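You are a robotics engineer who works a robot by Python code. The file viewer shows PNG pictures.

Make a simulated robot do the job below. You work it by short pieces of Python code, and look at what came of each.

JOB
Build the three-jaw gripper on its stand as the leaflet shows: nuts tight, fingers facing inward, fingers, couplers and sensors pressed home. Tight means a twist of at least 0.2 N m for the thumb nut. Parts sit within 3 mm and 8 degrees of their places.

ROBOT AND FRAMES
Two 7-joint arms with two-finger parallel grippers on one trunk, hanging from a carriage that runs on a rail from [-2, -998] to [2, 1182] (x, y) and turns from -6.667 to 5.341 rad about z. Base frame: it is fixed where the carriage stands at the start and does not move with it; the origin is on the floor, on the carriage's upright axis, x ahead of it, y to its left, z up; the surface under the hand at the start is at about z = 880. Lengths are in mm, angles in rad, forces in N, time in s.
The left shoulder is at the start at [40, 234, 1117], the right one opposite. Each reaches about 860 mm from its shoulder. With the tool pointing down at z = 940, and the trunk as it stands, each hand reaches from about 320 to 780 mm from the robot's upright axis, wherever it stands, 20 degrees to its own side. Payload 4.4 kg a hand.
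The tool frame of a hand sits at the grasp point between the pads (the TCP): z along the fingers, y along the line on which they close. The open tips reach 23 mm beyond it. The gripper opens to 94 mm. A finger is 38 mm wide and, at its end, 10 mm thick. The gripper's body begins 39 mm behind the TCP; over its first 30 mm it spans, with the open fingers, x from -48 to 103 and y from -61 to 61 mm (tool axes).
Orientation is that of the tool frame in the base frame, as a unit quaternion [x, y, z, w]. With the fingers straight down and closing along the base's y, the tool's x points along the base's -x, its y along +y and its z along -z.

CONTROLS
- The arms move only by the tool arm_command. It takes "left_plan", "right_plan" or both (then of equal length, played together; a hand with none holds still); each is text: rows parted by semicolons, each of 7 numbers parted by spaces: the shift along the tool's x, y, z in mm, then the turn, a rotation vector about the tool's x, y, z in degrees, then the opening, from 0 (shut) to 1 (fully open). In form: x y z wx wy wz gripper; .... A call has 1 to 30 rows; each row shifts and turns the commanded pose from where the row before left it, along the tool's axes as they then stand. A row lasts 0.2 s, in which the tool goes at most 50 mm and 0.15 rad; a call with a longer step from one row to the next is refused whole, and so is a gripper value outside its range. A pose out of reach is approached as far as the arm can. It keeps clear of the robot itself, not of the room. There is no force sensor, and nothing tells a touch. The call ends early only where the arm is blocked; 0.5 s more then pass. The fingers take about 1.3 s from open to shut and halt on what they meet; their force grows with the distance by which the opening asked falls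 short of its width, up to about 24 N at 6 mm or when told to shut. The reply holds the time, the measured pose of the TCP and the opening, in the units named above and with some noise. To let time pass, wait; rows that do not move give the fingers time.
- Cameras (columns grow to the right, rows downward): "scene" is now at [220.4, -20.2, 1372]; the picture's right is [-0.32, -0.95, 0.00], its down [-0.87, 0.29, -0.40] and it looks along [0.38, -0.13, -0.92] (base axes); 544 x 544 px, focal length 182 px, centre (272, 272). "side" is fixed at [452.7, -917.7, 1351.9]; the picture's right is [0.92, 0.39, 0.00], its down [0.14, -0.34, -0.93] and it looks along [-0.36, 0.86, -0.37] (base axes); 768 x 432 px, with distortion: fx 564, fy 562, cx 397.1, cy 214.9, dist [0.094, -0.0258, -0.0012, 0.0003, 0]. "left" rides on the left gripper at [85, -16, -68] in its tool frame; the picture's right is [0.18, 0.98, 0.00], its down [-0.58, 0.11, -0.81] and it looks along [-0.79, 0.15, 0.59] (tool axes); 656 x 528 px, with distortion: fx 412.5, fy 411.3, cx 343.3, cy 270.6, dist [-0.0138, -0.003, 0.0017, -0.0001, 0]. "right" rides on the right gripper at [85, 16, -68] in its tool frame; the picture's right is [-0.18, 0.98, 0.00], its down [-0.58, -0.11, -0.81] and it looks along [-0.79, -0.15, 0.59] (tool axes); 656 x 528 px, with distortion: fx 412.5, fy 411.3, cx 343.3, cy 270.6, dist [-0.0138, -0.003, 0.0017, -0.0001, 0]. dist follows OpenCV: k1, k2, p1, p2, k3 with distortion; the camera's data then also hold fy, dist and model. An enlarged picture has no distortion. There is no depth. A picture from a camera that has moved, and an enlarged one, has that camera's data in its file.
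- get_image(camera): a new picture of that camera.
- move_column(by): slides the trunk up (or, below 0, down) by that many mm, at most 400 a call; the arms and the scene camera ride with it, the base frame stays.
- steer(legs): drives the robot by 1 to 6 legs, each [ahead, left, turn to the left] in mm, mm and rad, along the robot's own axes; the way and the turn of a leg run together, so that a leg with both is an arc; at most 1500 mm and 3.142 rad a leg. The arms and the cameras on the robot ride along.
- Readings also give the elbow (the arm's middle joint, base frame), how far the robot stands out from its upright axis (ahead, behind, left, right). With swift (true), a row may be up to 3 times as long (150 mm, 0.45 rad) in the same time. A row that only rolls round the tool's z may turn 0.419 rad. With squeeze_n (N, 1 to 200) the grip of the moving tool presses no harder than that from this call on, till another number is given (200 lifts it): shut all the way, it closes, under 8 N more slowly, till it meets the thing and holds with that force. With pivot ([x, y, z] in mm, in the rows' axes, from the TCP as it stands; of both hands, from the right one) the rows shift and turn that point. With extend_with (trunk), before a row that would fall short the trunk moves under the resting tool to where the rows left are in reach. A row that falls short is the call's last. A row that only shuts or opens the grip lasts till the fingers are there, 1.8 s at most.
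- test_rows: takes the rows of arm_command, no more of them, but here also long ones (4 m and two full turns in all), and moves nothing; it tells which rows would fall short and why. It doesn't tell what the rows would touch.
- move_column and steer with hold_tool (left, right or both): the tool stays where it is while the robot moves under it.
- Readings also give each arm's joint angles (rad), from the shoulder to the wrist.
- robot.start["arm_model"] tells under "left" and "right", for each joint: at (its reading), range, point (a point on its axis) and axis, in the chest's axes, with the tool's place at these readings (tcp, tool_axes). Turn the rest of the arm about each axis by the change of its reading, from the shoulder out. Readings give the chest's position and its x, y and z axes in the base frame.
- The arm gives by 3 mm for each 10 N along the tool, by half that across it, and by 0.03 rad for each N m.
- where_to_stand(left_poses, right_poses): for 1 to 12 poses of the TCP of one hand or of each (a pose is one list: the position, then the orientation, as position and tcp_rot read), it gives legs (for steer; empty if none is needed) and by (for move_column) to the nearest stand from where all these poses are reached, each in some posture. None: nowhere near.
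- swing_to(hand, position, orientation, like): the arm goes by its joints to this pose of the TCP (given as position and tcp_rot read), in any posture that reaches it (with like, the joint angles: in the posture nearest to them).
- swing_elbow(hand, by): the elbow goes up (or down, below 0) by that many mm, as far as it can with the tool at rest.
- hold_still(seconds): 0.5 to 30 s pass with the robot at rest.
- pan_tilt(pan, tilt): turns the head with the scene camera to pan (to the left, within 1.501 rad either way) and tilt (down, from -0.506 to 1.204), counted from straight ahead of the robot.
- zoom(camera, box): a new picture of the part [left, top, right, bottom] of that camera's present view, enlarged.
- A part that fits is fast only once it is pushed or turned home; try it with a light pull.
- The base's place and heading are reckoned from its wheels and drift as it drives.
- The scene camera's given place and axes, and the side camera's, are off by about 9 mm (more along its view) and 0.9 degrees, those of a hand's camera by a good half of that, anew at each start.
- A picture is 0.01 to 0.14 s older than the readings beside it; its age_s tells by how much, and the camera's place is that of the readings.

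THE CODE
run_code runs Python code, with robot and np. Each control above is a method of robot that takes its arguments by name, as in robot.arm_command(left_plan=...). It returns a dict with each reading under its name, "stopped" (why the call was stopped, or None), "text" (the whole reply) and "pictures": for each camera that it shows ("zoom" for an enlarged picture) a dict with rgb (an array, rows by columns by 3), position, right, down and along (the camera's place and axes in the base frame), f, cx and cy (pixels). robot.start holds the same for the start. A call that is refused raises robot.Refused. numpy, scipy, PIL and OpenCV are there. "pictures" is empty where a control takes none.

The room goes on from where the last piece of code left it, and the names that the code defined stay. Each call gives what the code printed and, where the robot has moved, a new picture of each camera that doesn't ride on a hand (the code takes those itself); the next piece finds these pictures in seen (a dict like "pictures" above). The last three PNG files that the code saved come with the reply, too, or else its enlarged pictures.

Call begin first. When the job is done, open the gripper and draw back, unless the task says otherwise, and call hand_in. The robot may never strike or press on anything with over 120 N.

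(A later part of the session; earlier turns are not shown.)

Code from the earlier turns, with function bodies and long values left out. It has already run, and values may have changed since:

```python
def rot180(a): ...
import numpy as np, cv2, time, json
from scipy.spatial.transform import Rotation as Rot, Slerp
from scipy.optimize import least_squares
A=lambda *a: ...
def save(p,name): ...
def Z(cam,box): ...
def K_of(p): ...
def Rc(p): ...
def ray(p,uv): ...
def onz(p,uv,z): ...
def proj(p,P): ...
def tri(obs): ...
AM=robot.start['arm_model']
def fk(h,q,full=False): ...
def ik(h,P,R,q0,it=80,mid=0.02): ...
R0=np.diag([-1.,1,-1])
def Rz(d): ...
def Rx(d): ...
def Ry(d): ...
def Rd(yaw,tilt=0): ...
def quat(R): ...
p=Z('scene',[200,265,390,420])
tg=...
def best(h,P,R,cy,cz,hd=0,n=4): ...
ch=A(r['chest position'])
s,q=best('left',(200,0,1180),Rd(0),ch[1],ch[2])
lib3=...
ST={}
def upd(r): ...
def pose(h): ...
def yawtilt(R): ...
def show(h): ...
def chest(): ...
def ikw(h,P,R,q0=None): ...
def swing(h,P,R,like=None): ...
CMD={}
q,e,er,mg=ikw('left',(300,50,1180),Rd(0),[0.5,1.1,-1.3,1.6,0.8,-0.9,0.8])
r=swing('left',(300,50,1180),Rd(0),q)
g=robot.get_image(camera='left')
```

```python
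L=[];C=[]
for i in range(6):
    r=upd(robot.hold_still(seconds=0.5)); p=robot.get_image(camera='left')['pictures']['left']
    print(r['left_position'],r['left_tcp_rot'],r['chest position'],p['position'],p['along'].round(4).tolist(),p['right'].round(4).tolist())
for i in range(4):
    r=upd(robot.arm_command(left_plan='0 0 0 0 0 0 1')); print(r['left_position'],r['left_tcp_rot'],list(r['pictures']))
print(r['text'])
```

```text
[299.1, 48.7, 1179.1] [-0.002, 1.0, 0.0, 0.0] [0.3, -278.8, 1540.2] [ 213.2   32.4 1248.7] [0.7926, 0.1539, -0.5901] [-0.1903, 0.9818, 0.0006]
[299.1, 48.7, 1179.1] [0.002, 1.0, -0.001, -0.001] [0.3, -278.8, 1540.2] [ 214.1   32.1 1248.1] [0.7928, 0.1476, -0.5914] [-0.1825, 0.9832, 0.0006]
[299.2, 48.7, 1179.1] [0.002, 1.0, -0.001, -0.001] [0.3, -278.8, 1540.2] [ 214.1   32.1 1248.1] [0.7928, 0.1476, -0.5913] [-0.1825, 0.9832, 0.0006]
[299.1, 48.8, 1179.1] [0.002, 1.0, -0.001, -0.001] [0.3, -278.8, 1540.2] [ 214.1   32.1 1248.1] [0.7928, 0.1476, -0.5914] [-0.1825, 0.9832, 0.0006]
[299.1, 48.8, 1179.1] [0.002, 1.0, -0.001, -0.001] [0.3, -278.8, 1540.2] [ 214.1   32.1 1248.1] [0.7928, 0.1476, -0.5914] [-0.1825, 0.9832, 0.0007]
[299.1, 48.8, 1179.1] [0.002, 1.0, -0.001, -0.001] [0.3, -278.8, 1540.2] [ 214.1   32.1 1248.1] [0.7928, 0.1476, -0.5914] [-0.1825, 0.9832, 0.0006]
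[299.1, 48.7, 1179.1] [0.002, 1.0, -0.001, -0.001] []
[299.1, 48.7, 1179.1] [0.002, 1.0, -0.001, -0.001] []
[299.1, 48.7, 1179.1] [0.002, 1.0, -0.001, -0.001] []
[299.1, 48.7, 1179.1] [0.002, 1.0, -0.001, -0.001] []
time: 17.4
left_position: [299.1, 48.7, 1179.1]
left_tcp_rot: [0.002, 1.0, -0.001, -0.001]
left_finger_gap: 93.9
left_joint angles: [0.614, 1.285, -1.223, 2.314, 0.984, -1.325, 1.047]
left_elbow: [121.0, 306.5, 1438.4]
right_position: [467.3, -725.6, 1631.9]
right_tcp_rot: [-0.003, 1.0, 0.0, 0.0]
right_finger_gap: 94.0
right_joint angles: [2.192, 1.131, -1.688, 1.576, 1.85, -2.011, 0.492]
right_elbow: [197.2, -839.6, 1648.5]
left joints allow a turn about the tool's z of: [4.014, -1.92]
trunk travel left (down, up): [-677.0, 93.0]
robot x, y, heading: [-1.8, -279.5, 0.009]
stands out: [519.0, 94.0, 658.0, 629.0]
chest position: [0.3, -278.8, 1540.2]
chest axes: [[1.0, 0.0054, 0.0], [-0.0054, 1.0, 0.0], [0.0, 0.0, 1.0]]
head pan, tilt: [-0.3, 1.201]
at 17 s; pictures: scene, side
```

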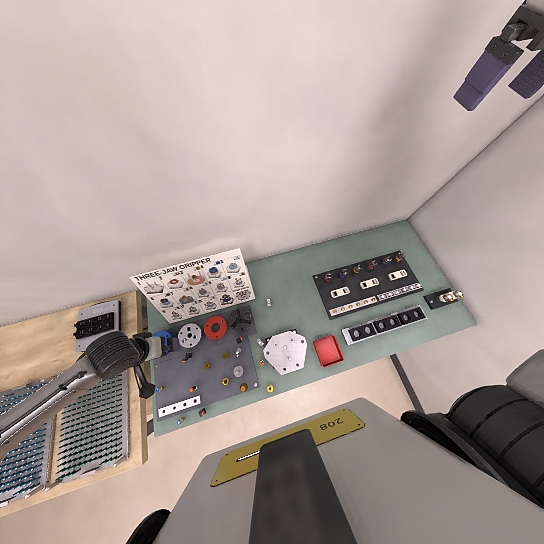

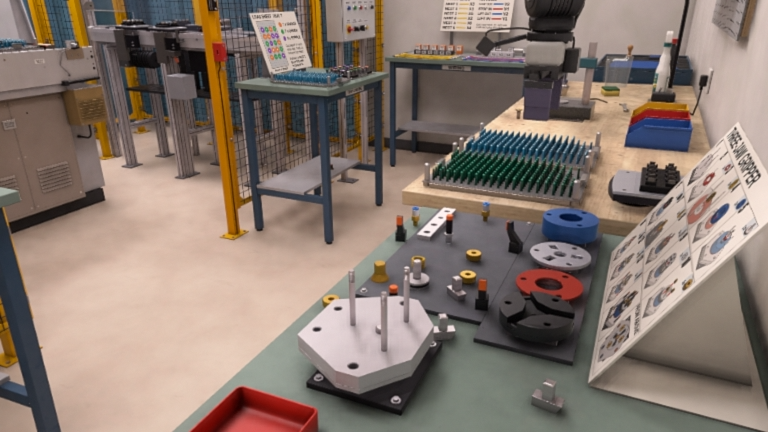

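```python
lib4 = r'''
GR={'left':1.0,'right':1.0}
def mkrows(P,R,wps,g,step=40,rstep=0.12):
    rows=[]
    for w in wps:
        P2=P if w[0] is None else A(w[0]); R2=R if w[1] is None else w[1]
        st=w[2] if len(w)>2 else step
        rv=Rot.from_matrix(R.T@R2).as_rotvec()
        roll=np.linalg.norm(rv[:2])<0.002 and np.linalg.norm(P2-P)<0.01
        n=max(1,int(np.ceil(np.linalg.norm(P2-P)/st)),int(np.ceil(np.linalg.norm(rv)/rstep)))
        Rk=R
        for i in range(n):
            d=Rk.T@(P2-P)/n
            rows.append(list(d)+list(np.degrees(rv/n))+[g]); Rk=Rk@Rot.from_rotvec(rv/n).as_matrix()
        P,R=P2,R2
    return rows
def fmt(rows): return '; '.join(' '.join('%.4f'%x for x in r) for r in rows)
def send(h,rows,**kw):
    for i in range(0,len(rows),30):
        r=upd(robot.arm_command(**{h+'_plan':fmt(rows[i:i+30])},**kw))
        if r['stopped'] or 'short' in r['text']:
            print('!!',r['stopped'],[l for l in r['text'].split('\n') if 'short' in l]); r['bad']=True; return r
    return r
def path(h,wps,g=None,step=40,rstep=0.12,quiet=False,**kw):
    if g is not None: GR[h]=g
    P,R=pose(h); r=send(h,mkrows(P,R,wps,GR[h],step,rstep),**kw)
    if r.get('bad'): show(h); raise RuntimeError('move fell short')
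    if not quiet: show(h)
    return r
def move(h,P=None,R=None,g=None,**kw): return path(h,[(P,R)],g,**kw)
def grip(h,mm,**kw):
    GR[h]=min(1,max(0,mm/94.)); r=send(h,[[0,0,0,0,0,0,GR[h]]],**kw); print('gap',ST[h+'_finger_gap']); return r
def pic(h): return robot.get_image(camera=h)['pictures'][h]
def grid(ims,nc,name=None,w=None):
    ims=[i['rgb'] if isinstance(i,dict) else i for i in ims]
    if w: ims=[cv2.resize(i,(w,int(round(i.shape[0]*w/i.shape[1]))),interpolation=cv2.INTER_AREA if w<i.shape[1] else cv2.INTER_CUBIC) for i in ims]
    H=max(i.shape[0] for i in ims);W=max(i.shape[1] for i in ims); nr=-(-len(ims)//nc)
    o=np.zeros((H*nr,W*nc,3),np.uint8)
    for k,i in enumerate(ims): o[k//nc*H:k//nc*H+i.shape[0],k%nc*W:k%nc*W+i.shape[1]]=i
    if name: save(o,name)
    return o
'''
open('/workdir/lib4.py','w').write(lib4); exec(lib4)
V=[]
def view(h='left'):
    upd(robot.hold_still(seconds=0.5)); p=pic(h); p['tcp']=pose(h); p['q']=ST[h+'_joint angles']; V.append(p); return p
move('left',(340,-40,1100),Rd(0,10)); view()
print(pose('left')[1])
move('left',(340,-130,1080),Rd(0,10)); view()
grid([rot180(v['rgb']) for v in V],2,'a.png')
```

```text
left [ 341.7  -39.9 1099.9] yaw 0.2 z [-0.173, -0.0, -0.985] gap 93.9 q [ 0.64  0.89 -1.27  1.99  1.02 -1.48  1.06] stop None
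[[-0.99 -0.   -0.17]
 [-0.    1.   -0.  ]
 [ 0.17  0.   -0.99]]
left [ 339.7 -129.2 1080.3] yaw 0.3 z [-0.171, -0.001, -0.985] gap 93.9 q [ 0.63  0.66 -1.31  1.92  0.93 -1.55  1.19] stop None
at 21 s; pictures: scene, side, a.png
```

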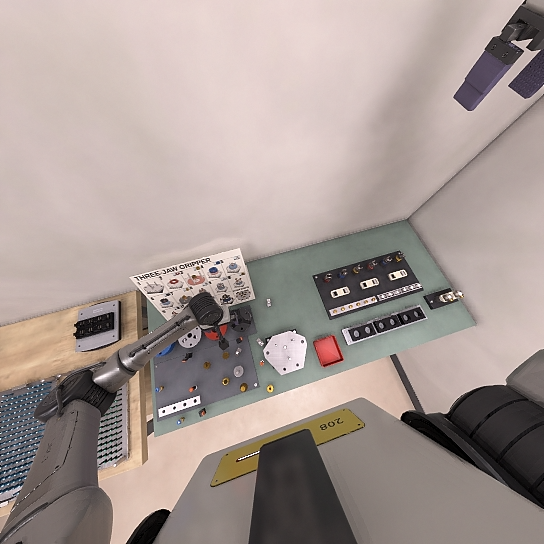

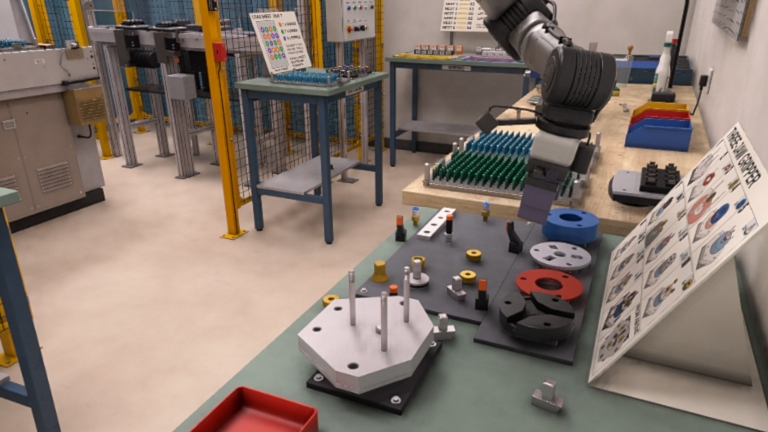

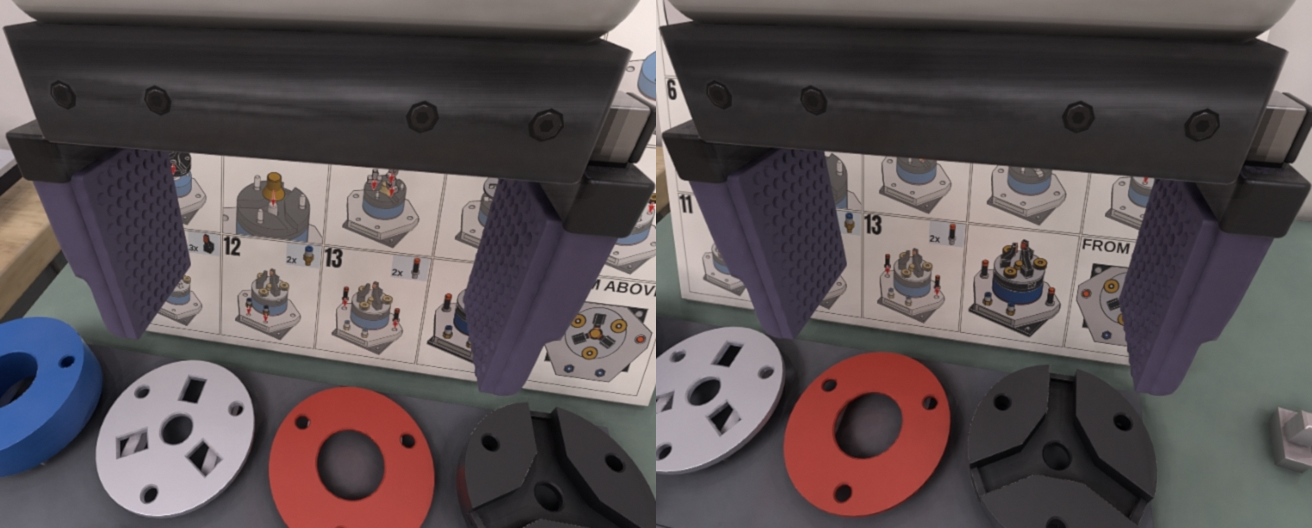

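```python
move('left',(395,-50,1075),Rd(0,0)); p=view()
z=Z('left',[230,170,410,315])
save(rot180(p['rgb']),'a.png'); save(rot180(z['rgb']),'b.png')
```

```text
left [ 393.9  -49.9 1074.1] yaw -0.1 z [0.0, 0.0, -1.0] gap 93.9 q [ 0.65  0.81 -1.29  1.87  0.86 -1.36  1.03] stop None
at 22 s; pictures: scene, side, a.png, b.png
```

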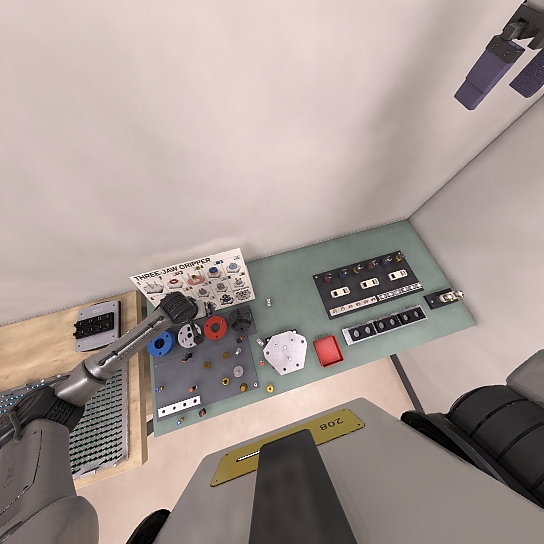

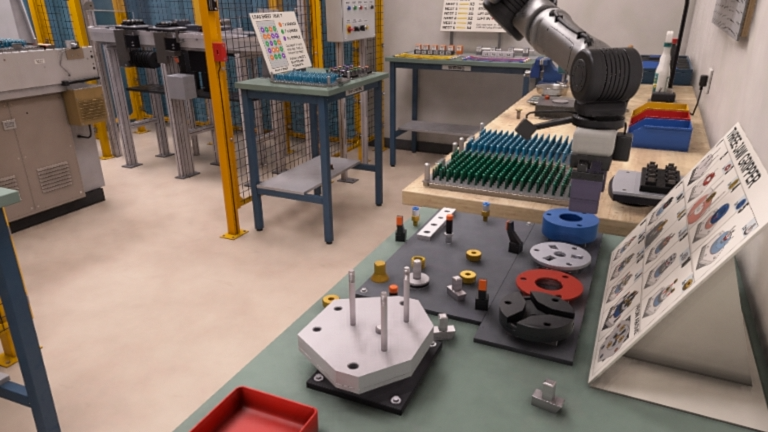

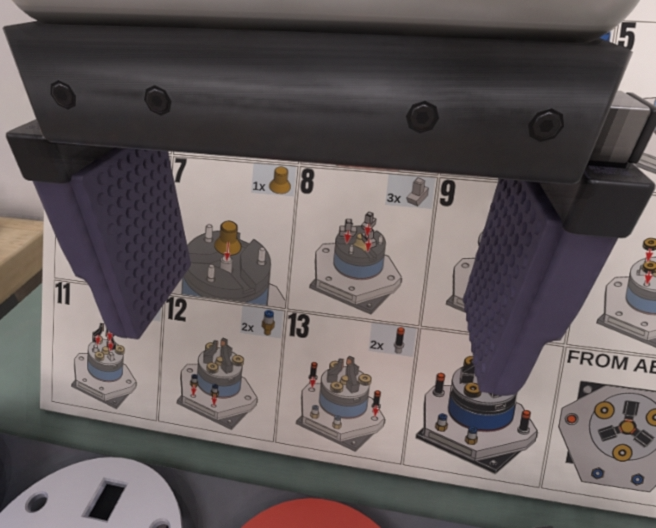

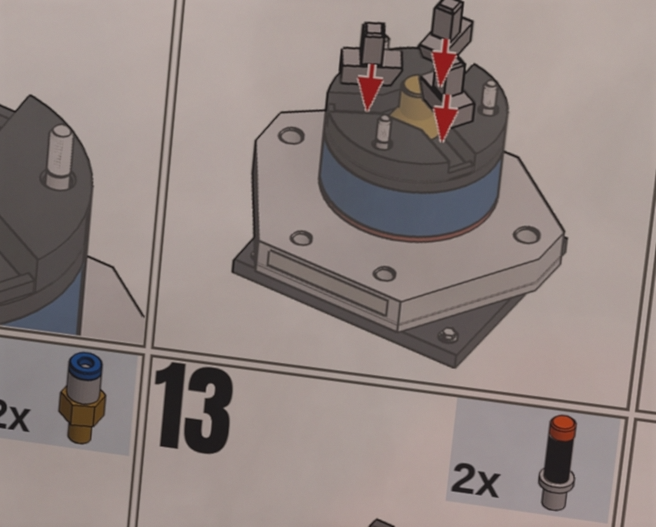

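```python
def ZR(cam,box):  # box in the 180-rotated picture
    l,t,r_,b=box; return Z(cam,[656-r_,528-b,656-l,528-t])
ims=[ZR('left',b) for b in ([325,170,440,262],[180,205,295,297],[555,375,656,490],[415,365,545,470])]
grid([rot180(i['rgb']) for i in ims],2,'a.png',w=780)
```

```text
at 22 s; pictures: a.png
```

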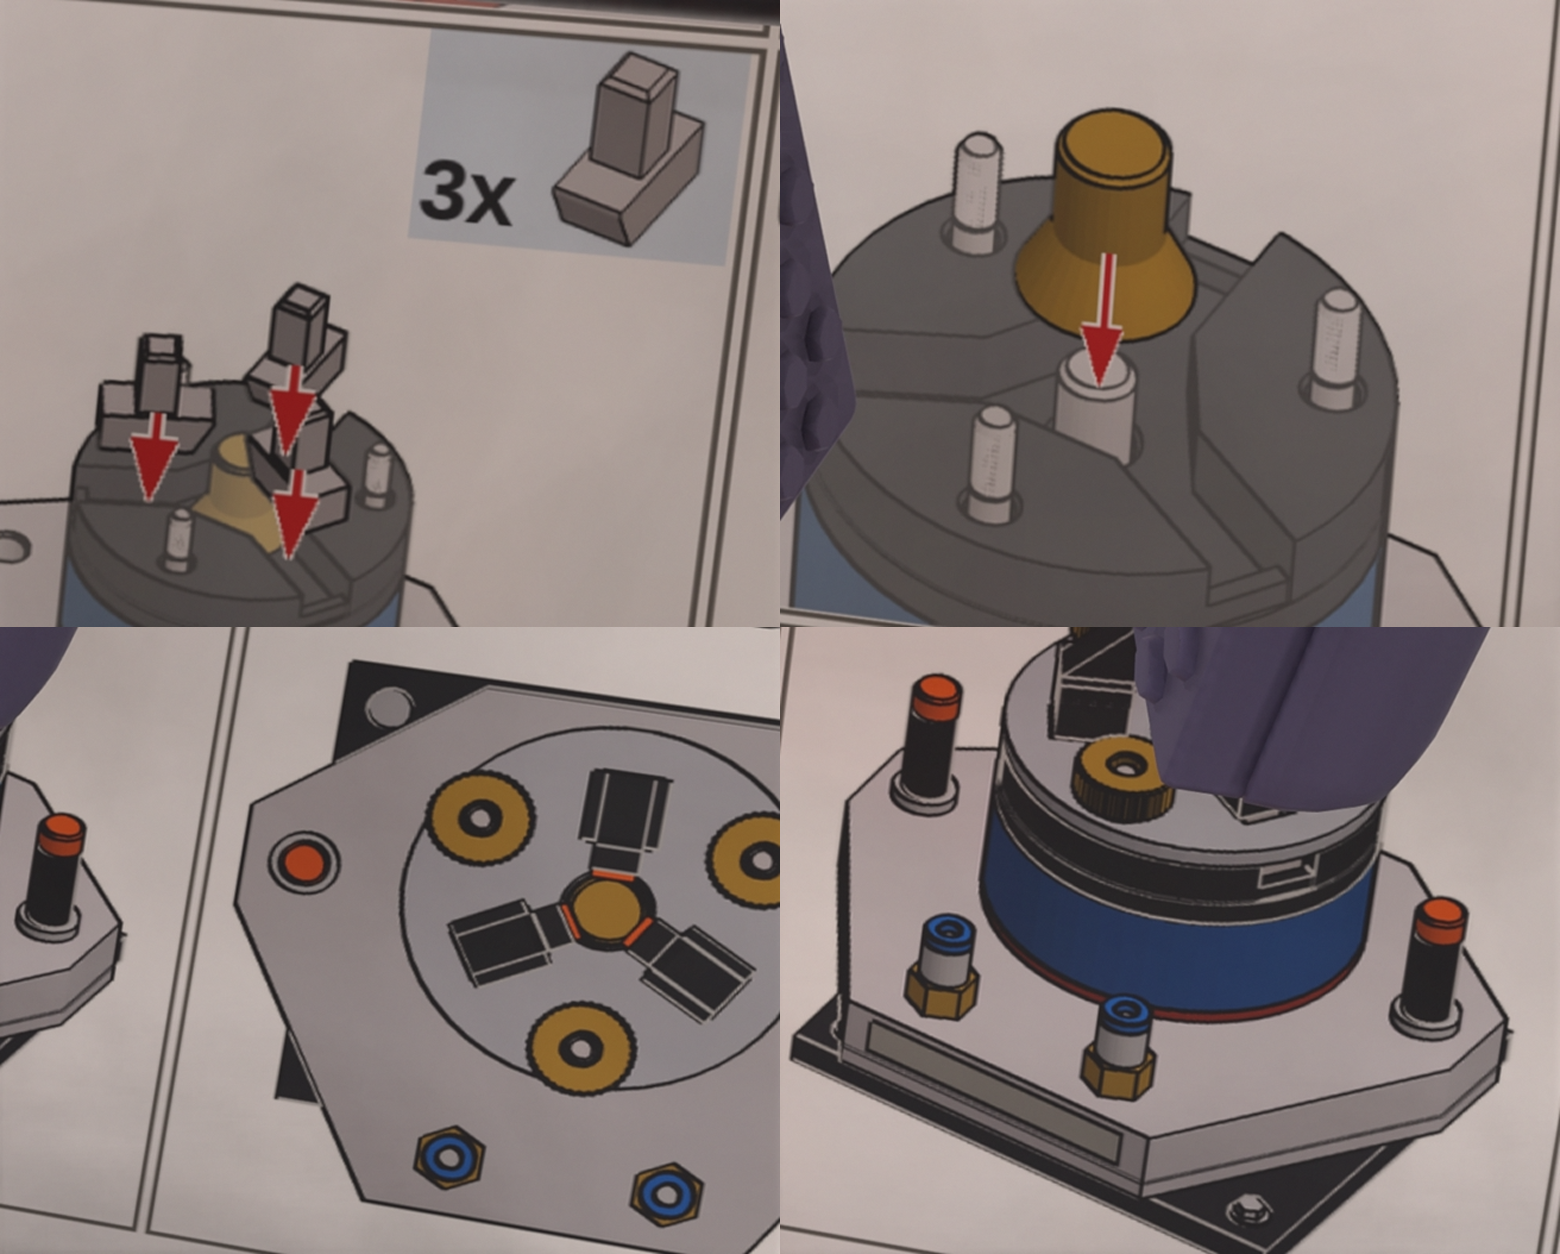

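```python
for P,yw,tl in [((380,-150,1070),35,0),((370,-220,1060),60,10),((360,30,1070),-30,5),((350,110,1060),-55,10),((400,40,1120),-10,25),((390,-90,1110),15,25),((330,-60,1030),0,-12),((330,40,1040),0,15),((330,-60,1040),0,20),((330,-170,1040),0,20)]:
    move('left',P,Rd(yw,tl)); view()
grid([rot180(v['rgb']) for v in V[3:]],4,'a.png',w=400)
```

```text
left [ 381.3 -147.4 1071.4] yaw 34.8 z [-0.001, 0.002, -1.0] gap 93.9 q [ 0.56  0.57 -1.2   1.85  0.72 -1.54  1.73] stop None
left [ 370.2 -220.  1059.9] yaw 60.1 z [-0.093, -0.15, -0.984] gap 93.9 q [ 0.46  0.41 -1.09  1.76  0.75 -1.53  2.11] stop None
left [ 359.8   27.9 1067.7] yaw -30.0 z [-0.071, 0.044, -0.997] gap 93.9 q [ 0.63  0.99 -1.32  1.9   0.94 -1.3   0.42] stop None
left [ 349.1  110.4 1061.8] yaw -55.1 z [-0.095, 0.142, -0.985] gap 93.9 q [ 0.68  1.11 -1.42  1.84  0.95 -1.24 -0.1 ] stop None
left [ 399.9   38.4 1119.4] yaw -9.9 z [-0.422, 0.074, -0.903] gap 93.9 q [ 0.8   0.89 -1.28  1.68  1.31 -1.67  0.59] stop None
left [ 389.5  -87.6 1109. ] yaw 15.1 z [-0.409, -0.105, -0.906] gap 93.9 q [ 0.72  0.69 -1.22  1.72  1.32 -1.6   1.19] stop None
left [ 331.2  -60.9 1030. ] yaw 0.2 z [0.209, -0.002, -0.978] gap 93.9 q [ 0.5   0.85 -1.4   1.99  0.45 -1.21  1.28] stop None
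left [ 331.    40.5 1041.9] yaw -0.3 z [-0.264, -0.001, -0.965] gap 93.9 q [ 0.64  0.98 -1.39  1.8   1.12 -1.29  0.83] stop None
left [ 330.6  -58.  1040.1] yaw 0.0 z [-0.331, 0.002, -0.944] gap 93.9 q [ 0.67  0.77 -1.42  1.78  1.13 -1.42  1.01] stop None
left [ 328.8 -169.8 1040.7] yaw 0.0 z [-0.344, -0.002, -0.939] gap 93.9 q [ 0.67  0.53 -1.42  1.72  1.09 -1.51  1.17] stop None
at 43 s; pictures: scene, side, a.png
```

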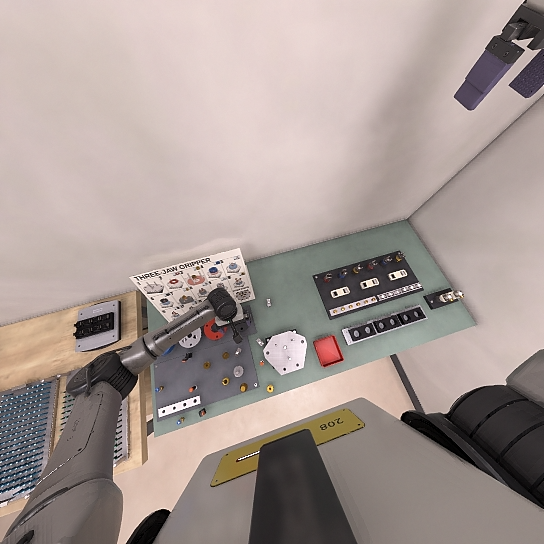

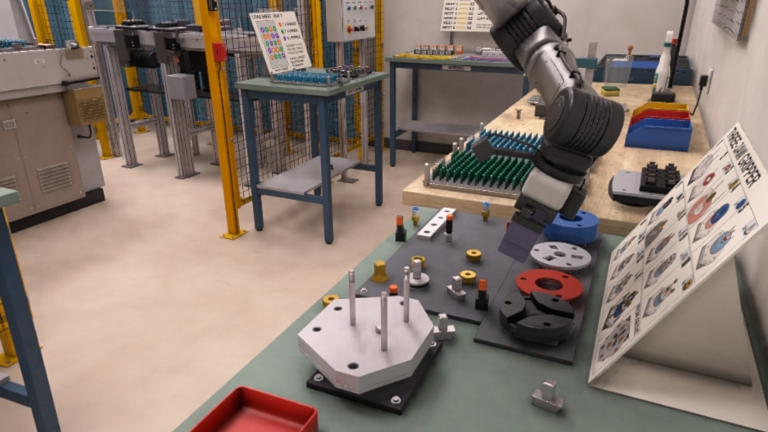

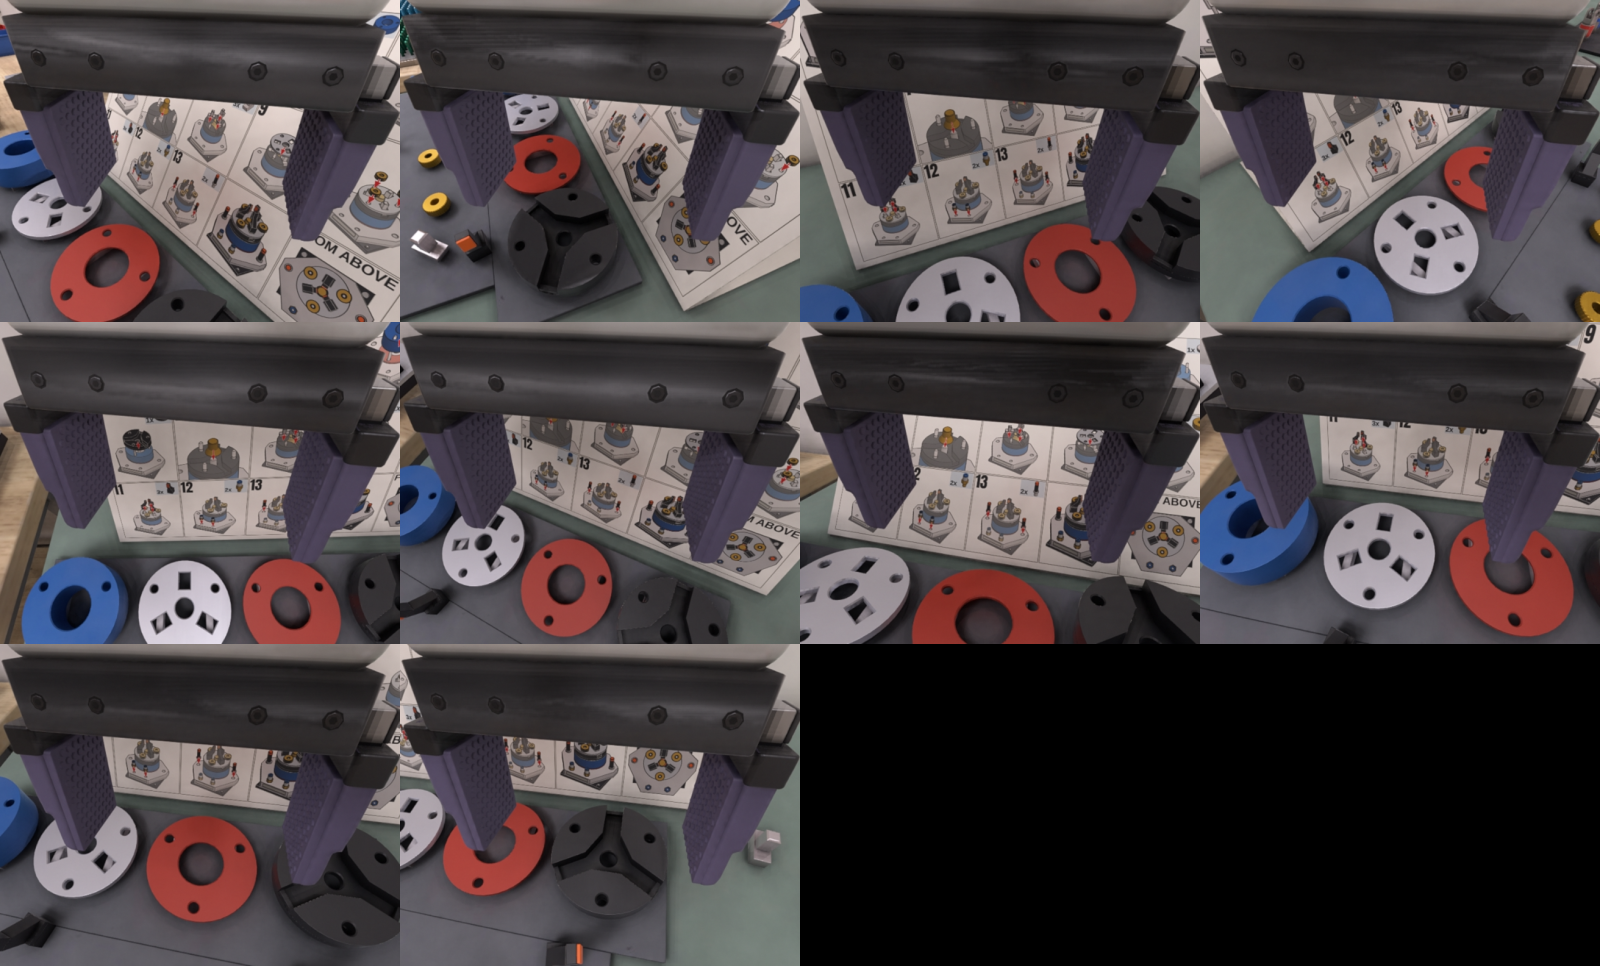

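```python
mk=np.full((528,656),255,np.uint8)
cv2.fillPoly(mk,[np.array([(0,0),(656,0),(656,230),(620,245),(590,310),(530,403),(475,400),(458,300),(490,190),(180,160),(198,275),(140,348),(100,340),(25,200),(0,180)])],0)
MASKL=rot180(mk)
sift=cv2.SIFT_create(contrastThreshold=0.02)
def gray(p): return cv2.cvtColor(p['rgb'],cv2.COLOR_RGB2GRAY)
F=[sift.detectAndCompute(gray(v),MASKL) for v in V]
bf=cv2.BFMatcher(); pts=[]
for i,j in [(0,1),(1,2),(0,2),(0,9),(2,9),(2,5)]:
    for m,n in bf.knnMatch(F[i][1],F[j][1],k=2):
        if m.distance<0.7*n.distance:
            X,e=tri([(V[i],F[i][0][m.queryIdx].pt),(V[j],F[j][0][m.trainIdx].pt)])
            if max(e)<2 and 440<X[0]<600 and 900<X[2]<1100: pts.append(X)
pts=np.array(pts)
for k in range(4):
    c=pts.mean(0); n=np.linalg.svd(pts-c)[2][2]; d=(pts-c)@n; pts=pts[np.abs(d)<2*d.std()]
if n[2]<0:n=-n
print(len(pts),c,n,d.std())
LC,LN=c,n; LU=np.cross([0,0,1],n); LU/=np.linalg.norm(LU); LV=np.cross(n,LU)
def rectify(p,c,u,v,ur,vr,s,mask=None):
    uu,vv=np.meshgrid(np.arange(ur[0],ur[1],s),np.arange(vr[1],vr[0],-s))
    P=c+uu[...,None]*u+vv[...,None]*v
    cc=(P-p['position'])@Rc(p); x=cc[...,0]/cc[...,2]; y=cc[...,1]/cc[...,2]
    if p.get('dist') is not None:
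        k1,k2,p1,p2,k3=p['dist']; r2=x*x+y*y; f=1+k1*r2+k2*r2*r2
        x,y=x*f+2*p1*x*y+p2*(r2+2*x*x),y*f+p1*(r2+2*y*y)+2*p2*x*y
        x[r2>2]=99
    x[cc[...,2]<5]=99
    mx=(x*p['f']+p['cx']).astype(np.float32); my=(y*p.get('fy',p['f'])+p['cy']).astype(np.float32)
    im=cv2.remap(p['rgb'],mx,my,cv2.INTER_CUBIC)
    if mask is not None: return im,cv2.remap(mask,mx,my,cv2.INTER_NEAREST),mx,my
    return im
RR=[rectify(v,LC,LU,LV,(-230,230),(-90,130),0.5,MASKL) for v in V]
grid([r[0]*(r[1][...,None]>0) for r in RR],3,'a.png',w=460)
```

```text
1052 [472.82 -51.63 950.24] [-0.88 -0.02  0.48] 3.353488173256386
at 43 s; pictures: a.png
```

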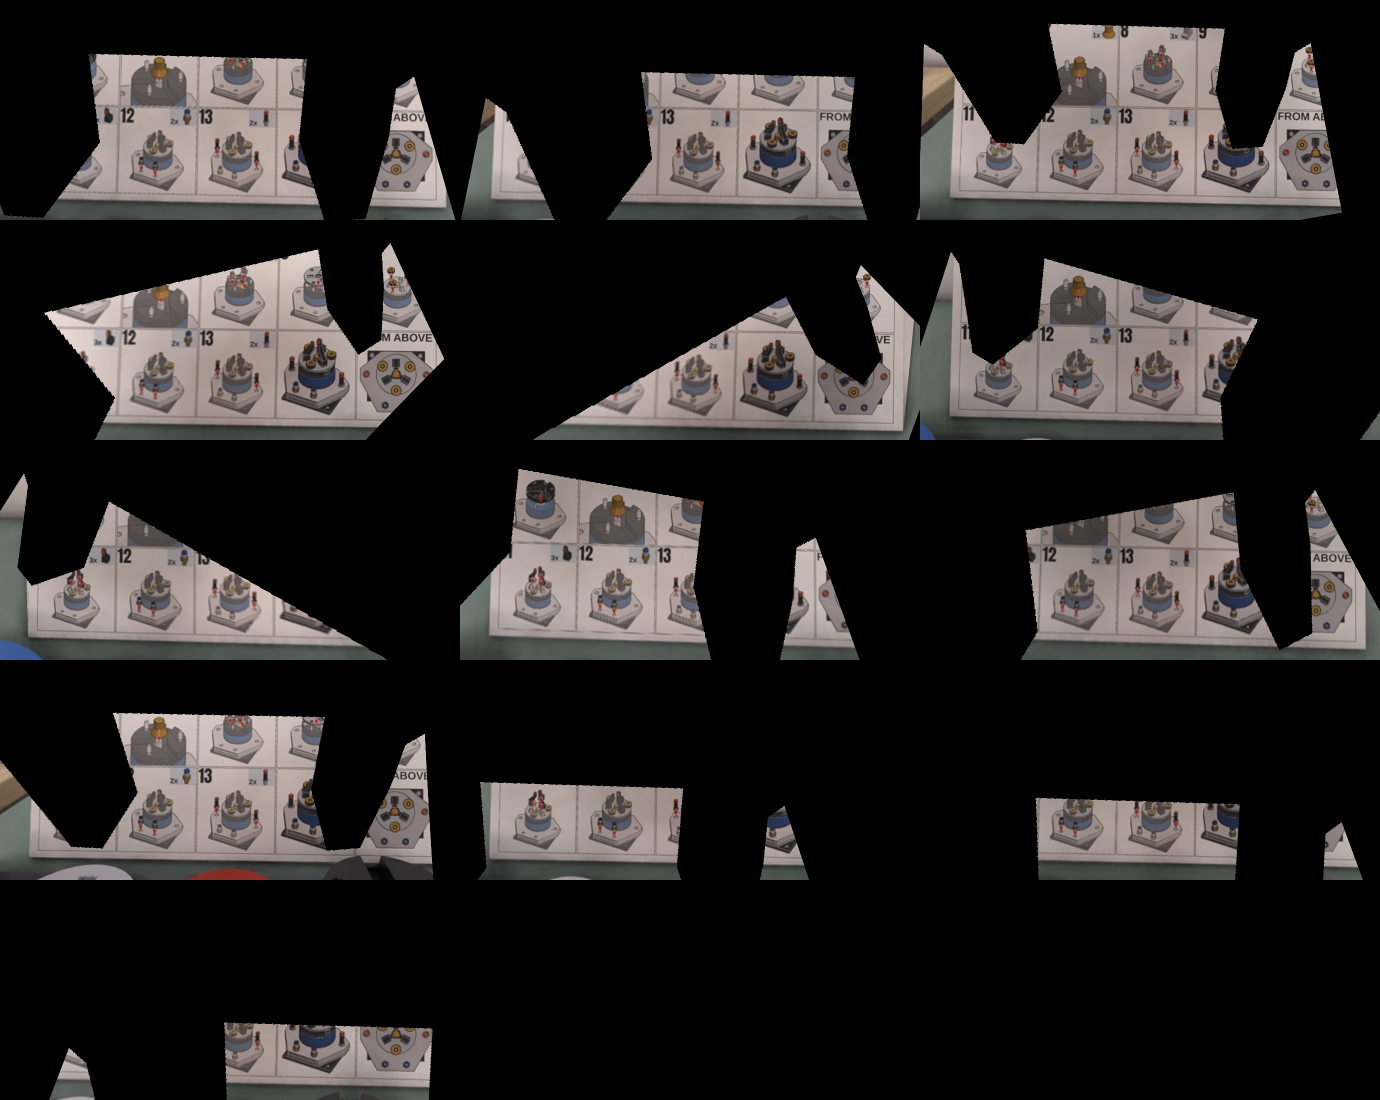

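```python
def subpix(res):
    _,mx,_,(x,y)=cv2.minMaxLoc(res)
    if 0<x<res.shape[1]-1 and 0<y<res.shape[0]-1:
        dx=0.5*(res[y,x-1]-res[y,x+1])/(res[y,x-1]-2*res[y,x]+res[y,x+1]); dy=0.5*(res[y-1,x]-res[y+1,x])/(res[y-1,x]-2*res[y,x]+res[y+1,x])
        return mx,x+dx,y+dy
    return 0,x,y
def samp(m,x,y): return float(cv2.getRectSubPix(m,(1,1),(float(x),float(y)))[0,0])
def tracks(RR,refs,hw=14,sr=22):
    G=[cv2.GaussianBlur(cv2.cvtColor(r[0],cv2.COLOR_RGB2GRAY).astype(np.float32),(0,0),1.0) for r in RR]
    E=[cv2.erode(r[1],np.ones((2*hw+3,2*hw+3)),borderValue=0) for r in RR]
    used=np.zeros_like(E[0]); T=[]
    for a in refs:
        cs=cv2.goodFeaturesToTrack(G[a],150,0.06,22,mask=((E[a]>0)&(used==0)).astype(np.uint8),blockSize=11)
        if cs is None: continue
        for x,y in cs.reshape(-1,2).astype(int):
            if y>400 or y<hw+sr or x<hw+sr or x>G[a].shape[1]-hw-sr-1: continue
            cv2.circle(used,(int(x),int(y)),20,255,-1)
            t=G[a][y-hw:y+hw+1,x-hw:x+hw+1]; ob=[]
            for b in range(len(RR)):
                s,u,v=subpix(cv2.matchTemplate(G[b][y-hw-sr:y+hw+sr+1,x-hw-sr:x+hw+sr+1],t,cv2.TM_CCOEFF_NORMED))
                u+=x-sr;v+=y-sr
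                if s>0.9 and E[b][int(v),int(u)]>0: ob.append((b,samp(RR[b][2],u,v),samp(RR[b][3],u,v)))
            if len(ob)>=4: T.append(ob)
    return T
T=tracks(RR,[2,3,9,7,1]); print(len(T),np.bincount([o[0] for t in T for o in t]))
from scipy.sparse import lil_matrix
def corr(p,he,d=np.zeros(6)):
    R=Rc(p); pos=p['position']+R@he[:3]+d[:3]; R2=Rot.from_rotvec(d[3:]/1000).as_matrix()@R@Rot.from_rotvec(he[3:]/1000).as_matrix()
    q=dict(p); q.update(position=pos,right=R2[:,0],down=R2[:,1],along=R2[:,2]); return q
def BA(V,T,sp=0.5,sr=1.5,he0=np.zeros(6)):
    nv=len(V); ob=np.array([(k,)+o for k,t in enumerate(T) for o in t]); ki=ob[:,0].astype(int); vi=ob[:,1].astype(int)
    X0=np.array([tri([(V[b],(u,v)) for b,u,v in t])[0] for t in T])
    def f(x):
        he=x[:6]; D=x[6:6+6*nv].reshape(-1,6); X=x[6+6*nv:].reshape(-1,3); e=np.zeros((len(ob),2))
        for b in range(nv):
            m=vi==b
            if m.any(): e[m]=proj(corr(V[b],he,D[b]),X[ki[m]])-ob[m,2:]
        return np.r_[e.ravel()/0.25,(D/np.array([sp]*3+[sr]*3)).ravel(),he/np.array([5,5,5,10,10,10])]
    x=np.r_[he0,np.zeros(6*nv),X0.ravel()]
    S=lil_matrix((2*len(ob)+6*nv+6,len(x)))
    for i in range(len(ob)):
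        S[2*i:2*i+2,:6]=1; S[2*i:2*i+2,6+6*vi[i]:12+6*vi[i]]=1; S[2*i:2*i+2,6+6*nv+3*ki[i]:9+6*nv+3*ki[i]]=1
    for i in range(6*nv): S[2*len(ob)+i,6+i]=1
    for i in range(6): S[2*len(ob)+6*nv+i,i]=1
    from scipy.optimize._numdiff import approx_derivative,group_columns
    gc=group_columns(S)
    for it in range(12):
        r=f(x); J=approx_derivative(f,x,sparsity=(S,gc),method='2-point',abs_step=1e-4).toarray()
        w=np.ones(len(r)); w[:2*len(ob)]=1/np.sqrt(1+(r[:2*len(ob)]/2.5)**2) if it>2 else 1
        H=(J*w[:,None]).T@(J*w[:,None]); x=x-np.linalg.solve(H,(J*w[:,None]).T@(r*w))
    print('px med',np.median(np.abs(f(x)[:2*len(ob)]))*0.25,'he',x[:6],'sd',np.sqrt(np.diag(np.linalg.inv(H))[:6]))
    return x[:6],x[6:6+6*nv].reshape(-1,6),x[6+6*nv:].reshape(-1,3)
he,D,X=BA(V,T); print(D)
c=X.mean(0); n=np.linalg.svd(X-c)[2][2]; print(c,n.round(4).tolist(),((X-c)@n).std())
```

```text
107 [82 54 87 91 37 73 49 58 70 79 27 24 25]
px med 0.035167155536726113 he [ 0.69 -4.05 -3.29 -9.72 -6.77 -3.77] sd [0.6  0.71 0.9  1.18 1.49 1.53]
[[-0.07  0.33 -0.21  0.57 -0.28  0.06]
 [ 0.39  0.55 -0.44  1.89 -0.08 -0.33]
 [ 0.2  -0.36  0.58  0.28  0.07  0.48]
 [ 0.51  0.72  0.07  1.44 -1.16 -0.85]
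 [ 0.1  -0.31  0.41  0.07 -0.64 -0.01]
 [ 0.28  0.16 -0.97  0.16  0.56  0.25]
 [-0.03 -0.33  0.63 -0.97 -0.7  -0.45]
 [ 0.    0.17 -0.18 -0.19  0.37  0.92]
 [-0.42  0.06  0.72  0.74  0.53  0.8 ]
 [-0.83 -0.1  -0.48 -2.23  1.42 -0.94]
 [ 0.17 -0.07 -0.19  1.17  0.03  0.05]
 [-0.49 -0.57  0.32 -1.08  0.55 -0.45]
 [ 0.2  -0.25 -0.27 -0.64  0.17 -0.3 ]]
[468.31 -46.32 940.13] [0.8661, -0.0018, -0.4998] 0.10215376231998856
at 43 s; pictures: none, as the robot has not moved
```

```python
lib5 = r'''
HE={'left':np.zeros(6),'right':np.zeros(6)}
MOUNT={}
def corr(p,he,d=np.zeros(6)):
    R=Rc(p); pos=p['position']+R@he[:3]+d[:3]; R2=Rot.from_rotvec(d[3:]/1000).as_matrix()@R@Rot.from_rotvec(he[3:]/1000).as_matrix()
    q=dict(p); q.update(position=pos,right=R2[:,0],down=R2[:,1],along=R2[:,2]); return q
def cal(p,h='left'):
    raw=p.get('raw',p); q=corr(raw,HE[h]); q['raw']=raw; q['cam']=h; return q
def plan(p,c,z,half,s=None,mask=None,step=10,n=500):
    # top view: picture up = +x, picture left = +y
    s=2*half/n
    im=rectify(p,A(c[0],c[1],z),A(0,-1,0),A(1,0,0),(-half,half),(-half,half),s)
    im=np.ascontiguousarray(im)
    if step:
        for x in np.arange(np.ceil((c[0]-half)/step)*step,c[0]+half,step):
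            v=int(round((c[0]+half-x)/s)); cv2.putText(im,'%d'%x,(2,v+4),0,0.4,(0,255,255),1)
            for y in np.arange(np.ceil((c[1]-half)/step)*step,c[1]+half,step):
                u=int(round((c[1]+half-y)/s)); cv2.drawMarker(im,(u,v),(0,255,255),cv2.MARKER_CROSS,5,1)
        for y in np.arange(np.ceil((c[1]-half)/step)*step,c[1]+half,step):
            u=int(round((c[1]+half-y)/s)); cv2.putText(im,'%d'%y,(u-14,n-4),0,0.35,(0,255,255),1)
    return im
def circ(c,r,n=60,a0=0,a1=360):
    a=np.radians(np.linspace(a0,a1,n,endpoint=(a1-a0<360))); return np.c_[c[0]+r*np.cos(a),c[1]+r*np.sin(a),np.full(n,c[2])]
def draw(p,curves,im=None,col=(0,255,0),closed=True):
    im=p['rgb'].copy() if im is None else im
    for c in curves:
        uv=proj(p,np.array(c).reshape(-1,3))
        if len(uv)==1: cv2.drawMarker(im,tuple(int(round(t)) for t in uv[0]),col,cv2.MARKER_CROSS,9,1)
        else: cv2.polylines(im,[np.round(np.clip(uv,-5000,5000)*16).astype(np.int32)],closed,col,1,cv2.LINE_AA,4)
    return im
def edges(p,P,N,sr,mask=None,pol=0,thr=6):
    # P points on a curve, N their 3D normals; searches +-sr mm; gives indices and the edge pixels found
    if '_f' not in p: p['_f']=cv2.GaussianBlur(p['rgb'].astype(np.float32),(0,0),0.8)
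    uv=proj(p,P); d=proj(p,P+N*1.0)-uv; L=np.linalg.norm(d,axis=1)
    m=max(9,int(2*sr*np.median(L)/0.3)|1); t=np.linspace(-sr,sr,m)
    S=(uv[:,None,:]+d[:,None,:]*t[None,:,None]).astype(np.float32)
    I=cv2.remap(p['_f'],S[...,0],S[...,1],cv2.INTER_CUBIC)
    g=np.gradient(I,axis=1)/((t[1]-t[0])*L)[:,None,None]
    G=np.linalg.norm(g,axis=2)
    if pol: G=G*(np.sign(g.sum(2))==pol)
    G=cv2.GaussianBlur(G.astype(np.float32),(5,1),1.0)
    H,W=p['rgb'].shape[:2]
    ok=(S[...,0].min(1)>2)&(S[...,0].max(1)<W-3)&(S[...,1].min(1)>2)&(S[...,1].max(1)<H-3)
    if mask is not None: ok&=cv2.remap(mask,S[...,0],S[...,1],cv2.INTER_NEAREST).min(1)>0
    k=G.argmax(1); ok&=(k>0)&(k<m-1)&(G.max(1)>thr); i=np.where(ok)[0]; k=k[i]
    a,b,c=G[i,k-1],G[i,k],G[i,k+1]; tt=t[k]+(t[1]-t[0])*0.5*(a-c)/(a-2*b+c-1e-9)
    return i,uv[i]+d[i]*tt[:,None]
def fitcircs(views,model,x0,srs=(2.5,1.5,0.8),masks=None,sig=None,fs=0.15,verbose=True,thr=6):
    # model(x)-> list of (cx,cy,z,r,pol[,a0,a1]); horizontal circles
    x=A(x0)
    for sr in srs:
        ob=[]
        for vi,p in enumerate(views):
            mk=masks[vi] if masks else (MASKL if p.get('dist') is not None and p.get('cam')=='left' else None)
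            for ci,c in enumerate(model(x)):
                aa=c[5:7] if len(c)>5 else (0,360)
                P=circ(c[:3],c[3],int(min(120,max(24,c[3]*5))),*aa); N=(P-A(c[:3]))/c[3]
                i,uv=edges(p,P,N,min(sr,c[3]*0.7),mk,c[4],thr)
                if len(i)>3: ob.append((ci,p['position'],ray(p,uv)))
        def f(x):
            M=model(x); e=[]
            for ci,o,v in ob:
                c=M[ci]; Q=o+v*((c[2]-o[2])/v[:,2])[:,None]; e.append(np.hypot(Q[:,0]-c[0],Q[:,1]-c[1])-c[3])
            if sig is not None: e.append((x-A(x0))/A(sig)*0.15)
            return np.concatenate(e)
        s=least_squares(f,x,loss='cauchy',f_scale=fs*max(1,sr)); x=s.x
    if verbose: print(x,'n',len(s.fun),'med %.2f'%np.median(np.abs(s.fun)))
    return x
def disc(x,pol=1):
    cx,cy,z,ang,R,Ri,Rb,rh=x
    return [(cx,cy,z,R,0),(cx,cy,z,Ri,pol)]+[(cx+Rb*np.cos(np.radians(ang+120*k)),cy+Rb*np.sin(np.radians(ang+120*k)),z,rh,pol) for k in range(3)]
'''
import inspect
open('/workdir/lib5.py','w').write(lib5); exec(lib5)
HE['left']=he.copy()
VC=[cal(v) for v in V]
grid([plan(VC[11],(355,-60),904,65),plan(VC[10],(355,60),904,65),plan(VC[12],(355,-180),920,65),plan(VC[7],(355,180),930,65),plan(VC[8],(355,-60),904,65),plan(VC[6],(355,60),904,65)],3,'a.png')
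```

```text
at 43 s; pictures: a.png
```

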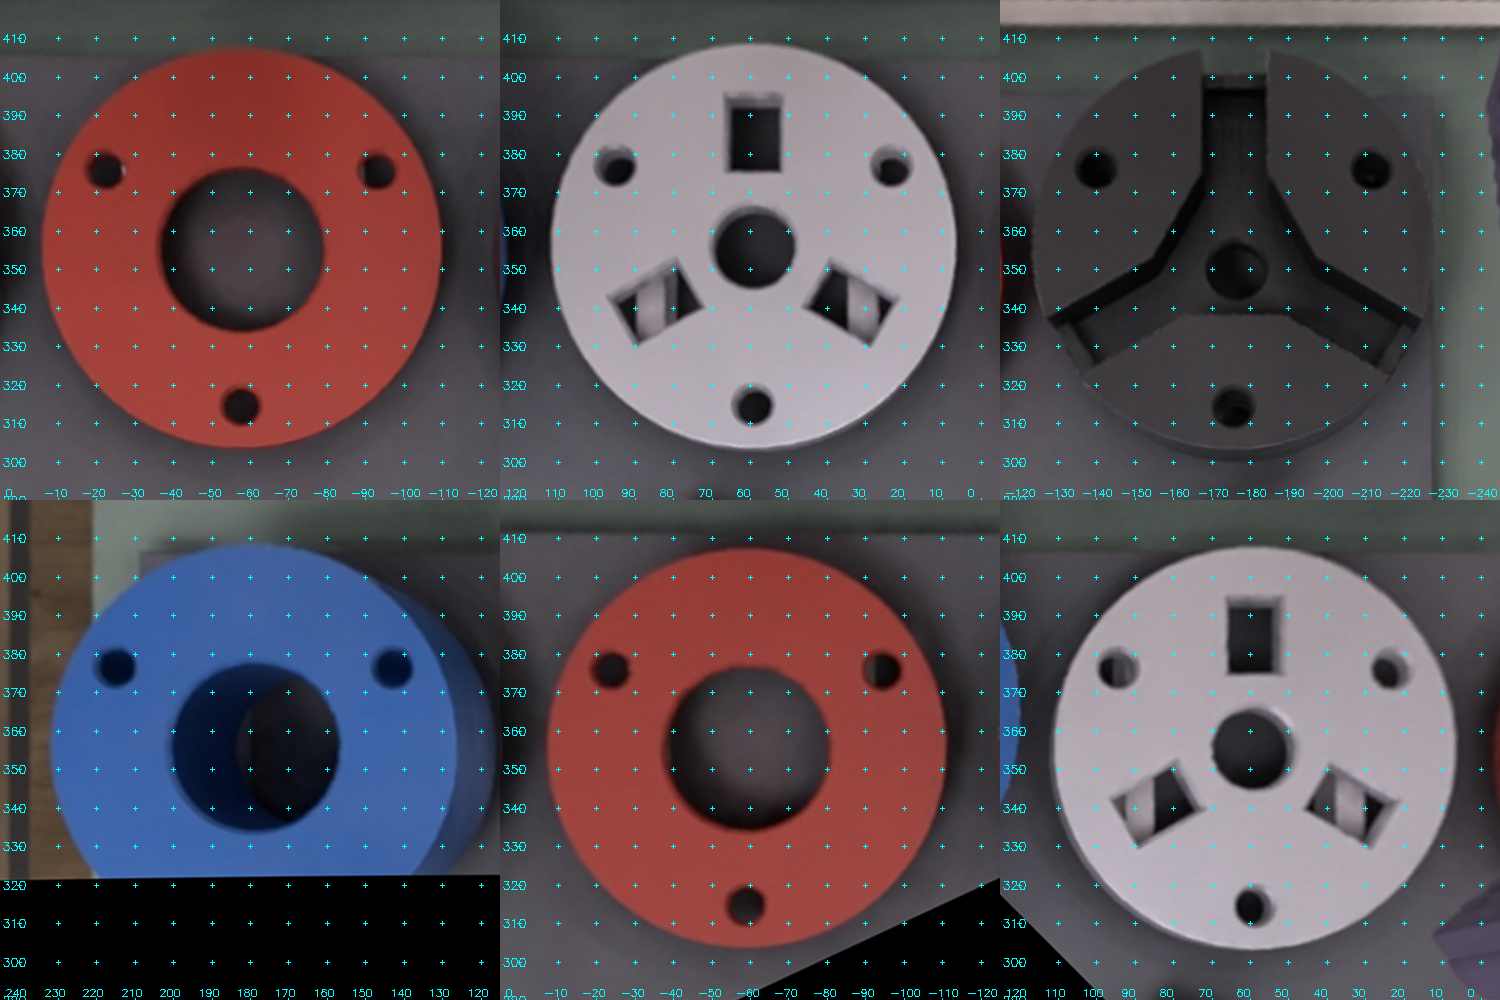

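```python
VC=[cal(corr(v,he,D[i])) for i,v in enumerate(V)]
VC=[dict(corr(v,he,D[i]),cam='left') for i,v in enumerate(V)]
red=fitcircs(VC,disc,[355.5,-58,904,60,52,21,41,4.7])
cov=fitcircs(VC,disc,[356,58.5,904,60,52,11,41,4.7])
blu=fitcircs(VC,disc,[356,178,930,60,52,21.5,41,4.7],thr=3)
blk=fitcircs(VC,lambda x:[c for i,c in enumerate(disc(x)) if i!=1],[355,-175.5,920,60,52,21.5,41,4.7],thr=2,sig=[9]*8)
n0=len(V)
path('left',[((300,-250,1100),Rd(0,10))])
for P,yw,tl in [((170,-350,1075),0,15),((150,-300,1075),-50,10),((170,-300,1080),-90,15),((200,-330,1080),-140,15)]:
    move('left',P,Rd(yw,tl)); view()
grid([rot180(v['rgb']) for v in V[n0:]],2,'a.png')
```

```text
[354.92 -58.61 903.94  59.88  51.96  21.54  40.8    4.81] n 2477 med 0.16
[355.18  59.01 906.42  59.75  51.99  10.75  40.85   4.96] n 1802 med 0.13
[355.4  176.64 934.25  59.77  51.87  21.5   40.86   4.63] n 832 med 0.18
[ 354.62 -176.3   922.22   59.86   51.76   21.5    40.37    4.77] n 825 med 0.17
left [ 301.8 -251.8 1099.4] yaw 0.2 z [-0.173, 0.004, -0.985] gap 93.9 q [ 0.71  0.39 -1.46  1.92  0.92 -1.63  1.48] stop None
left [ 166.5 -349.3 1076.5] yaw 0.2 z [-0.258, -0.003, -0.966] gap 93.9 q [ 0.53  0.14 -1.6   1.88  0.79 -1.67  1.71] stop None
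left [ 152.1 -300.5 1074.5] yaw -50.6 z [-0.109, 0.137, -0.984] gap 93.9 q [ 0.73  0.15 -1.89  2.    0.8  -1.67  1.1 ] stop None
left [ 170.6 -299.6 1079.9] yaw -89.7 z [-0.001, 0.258, -0.966] gap 93.9 q [ 0.9   0.03 -2.04  1.96  0.9  -1.68  0.57] stop None
left [ 199.2 -331.4 1080.7] yaw -140.4 z [0.197, 0.168, -0.966] gap 93.9 q [ 1.08 -0.13 -2.21  1.92  0.86 -1.53 -0.14] stop None
at 53 s; pictures: scene, side, a.png
```

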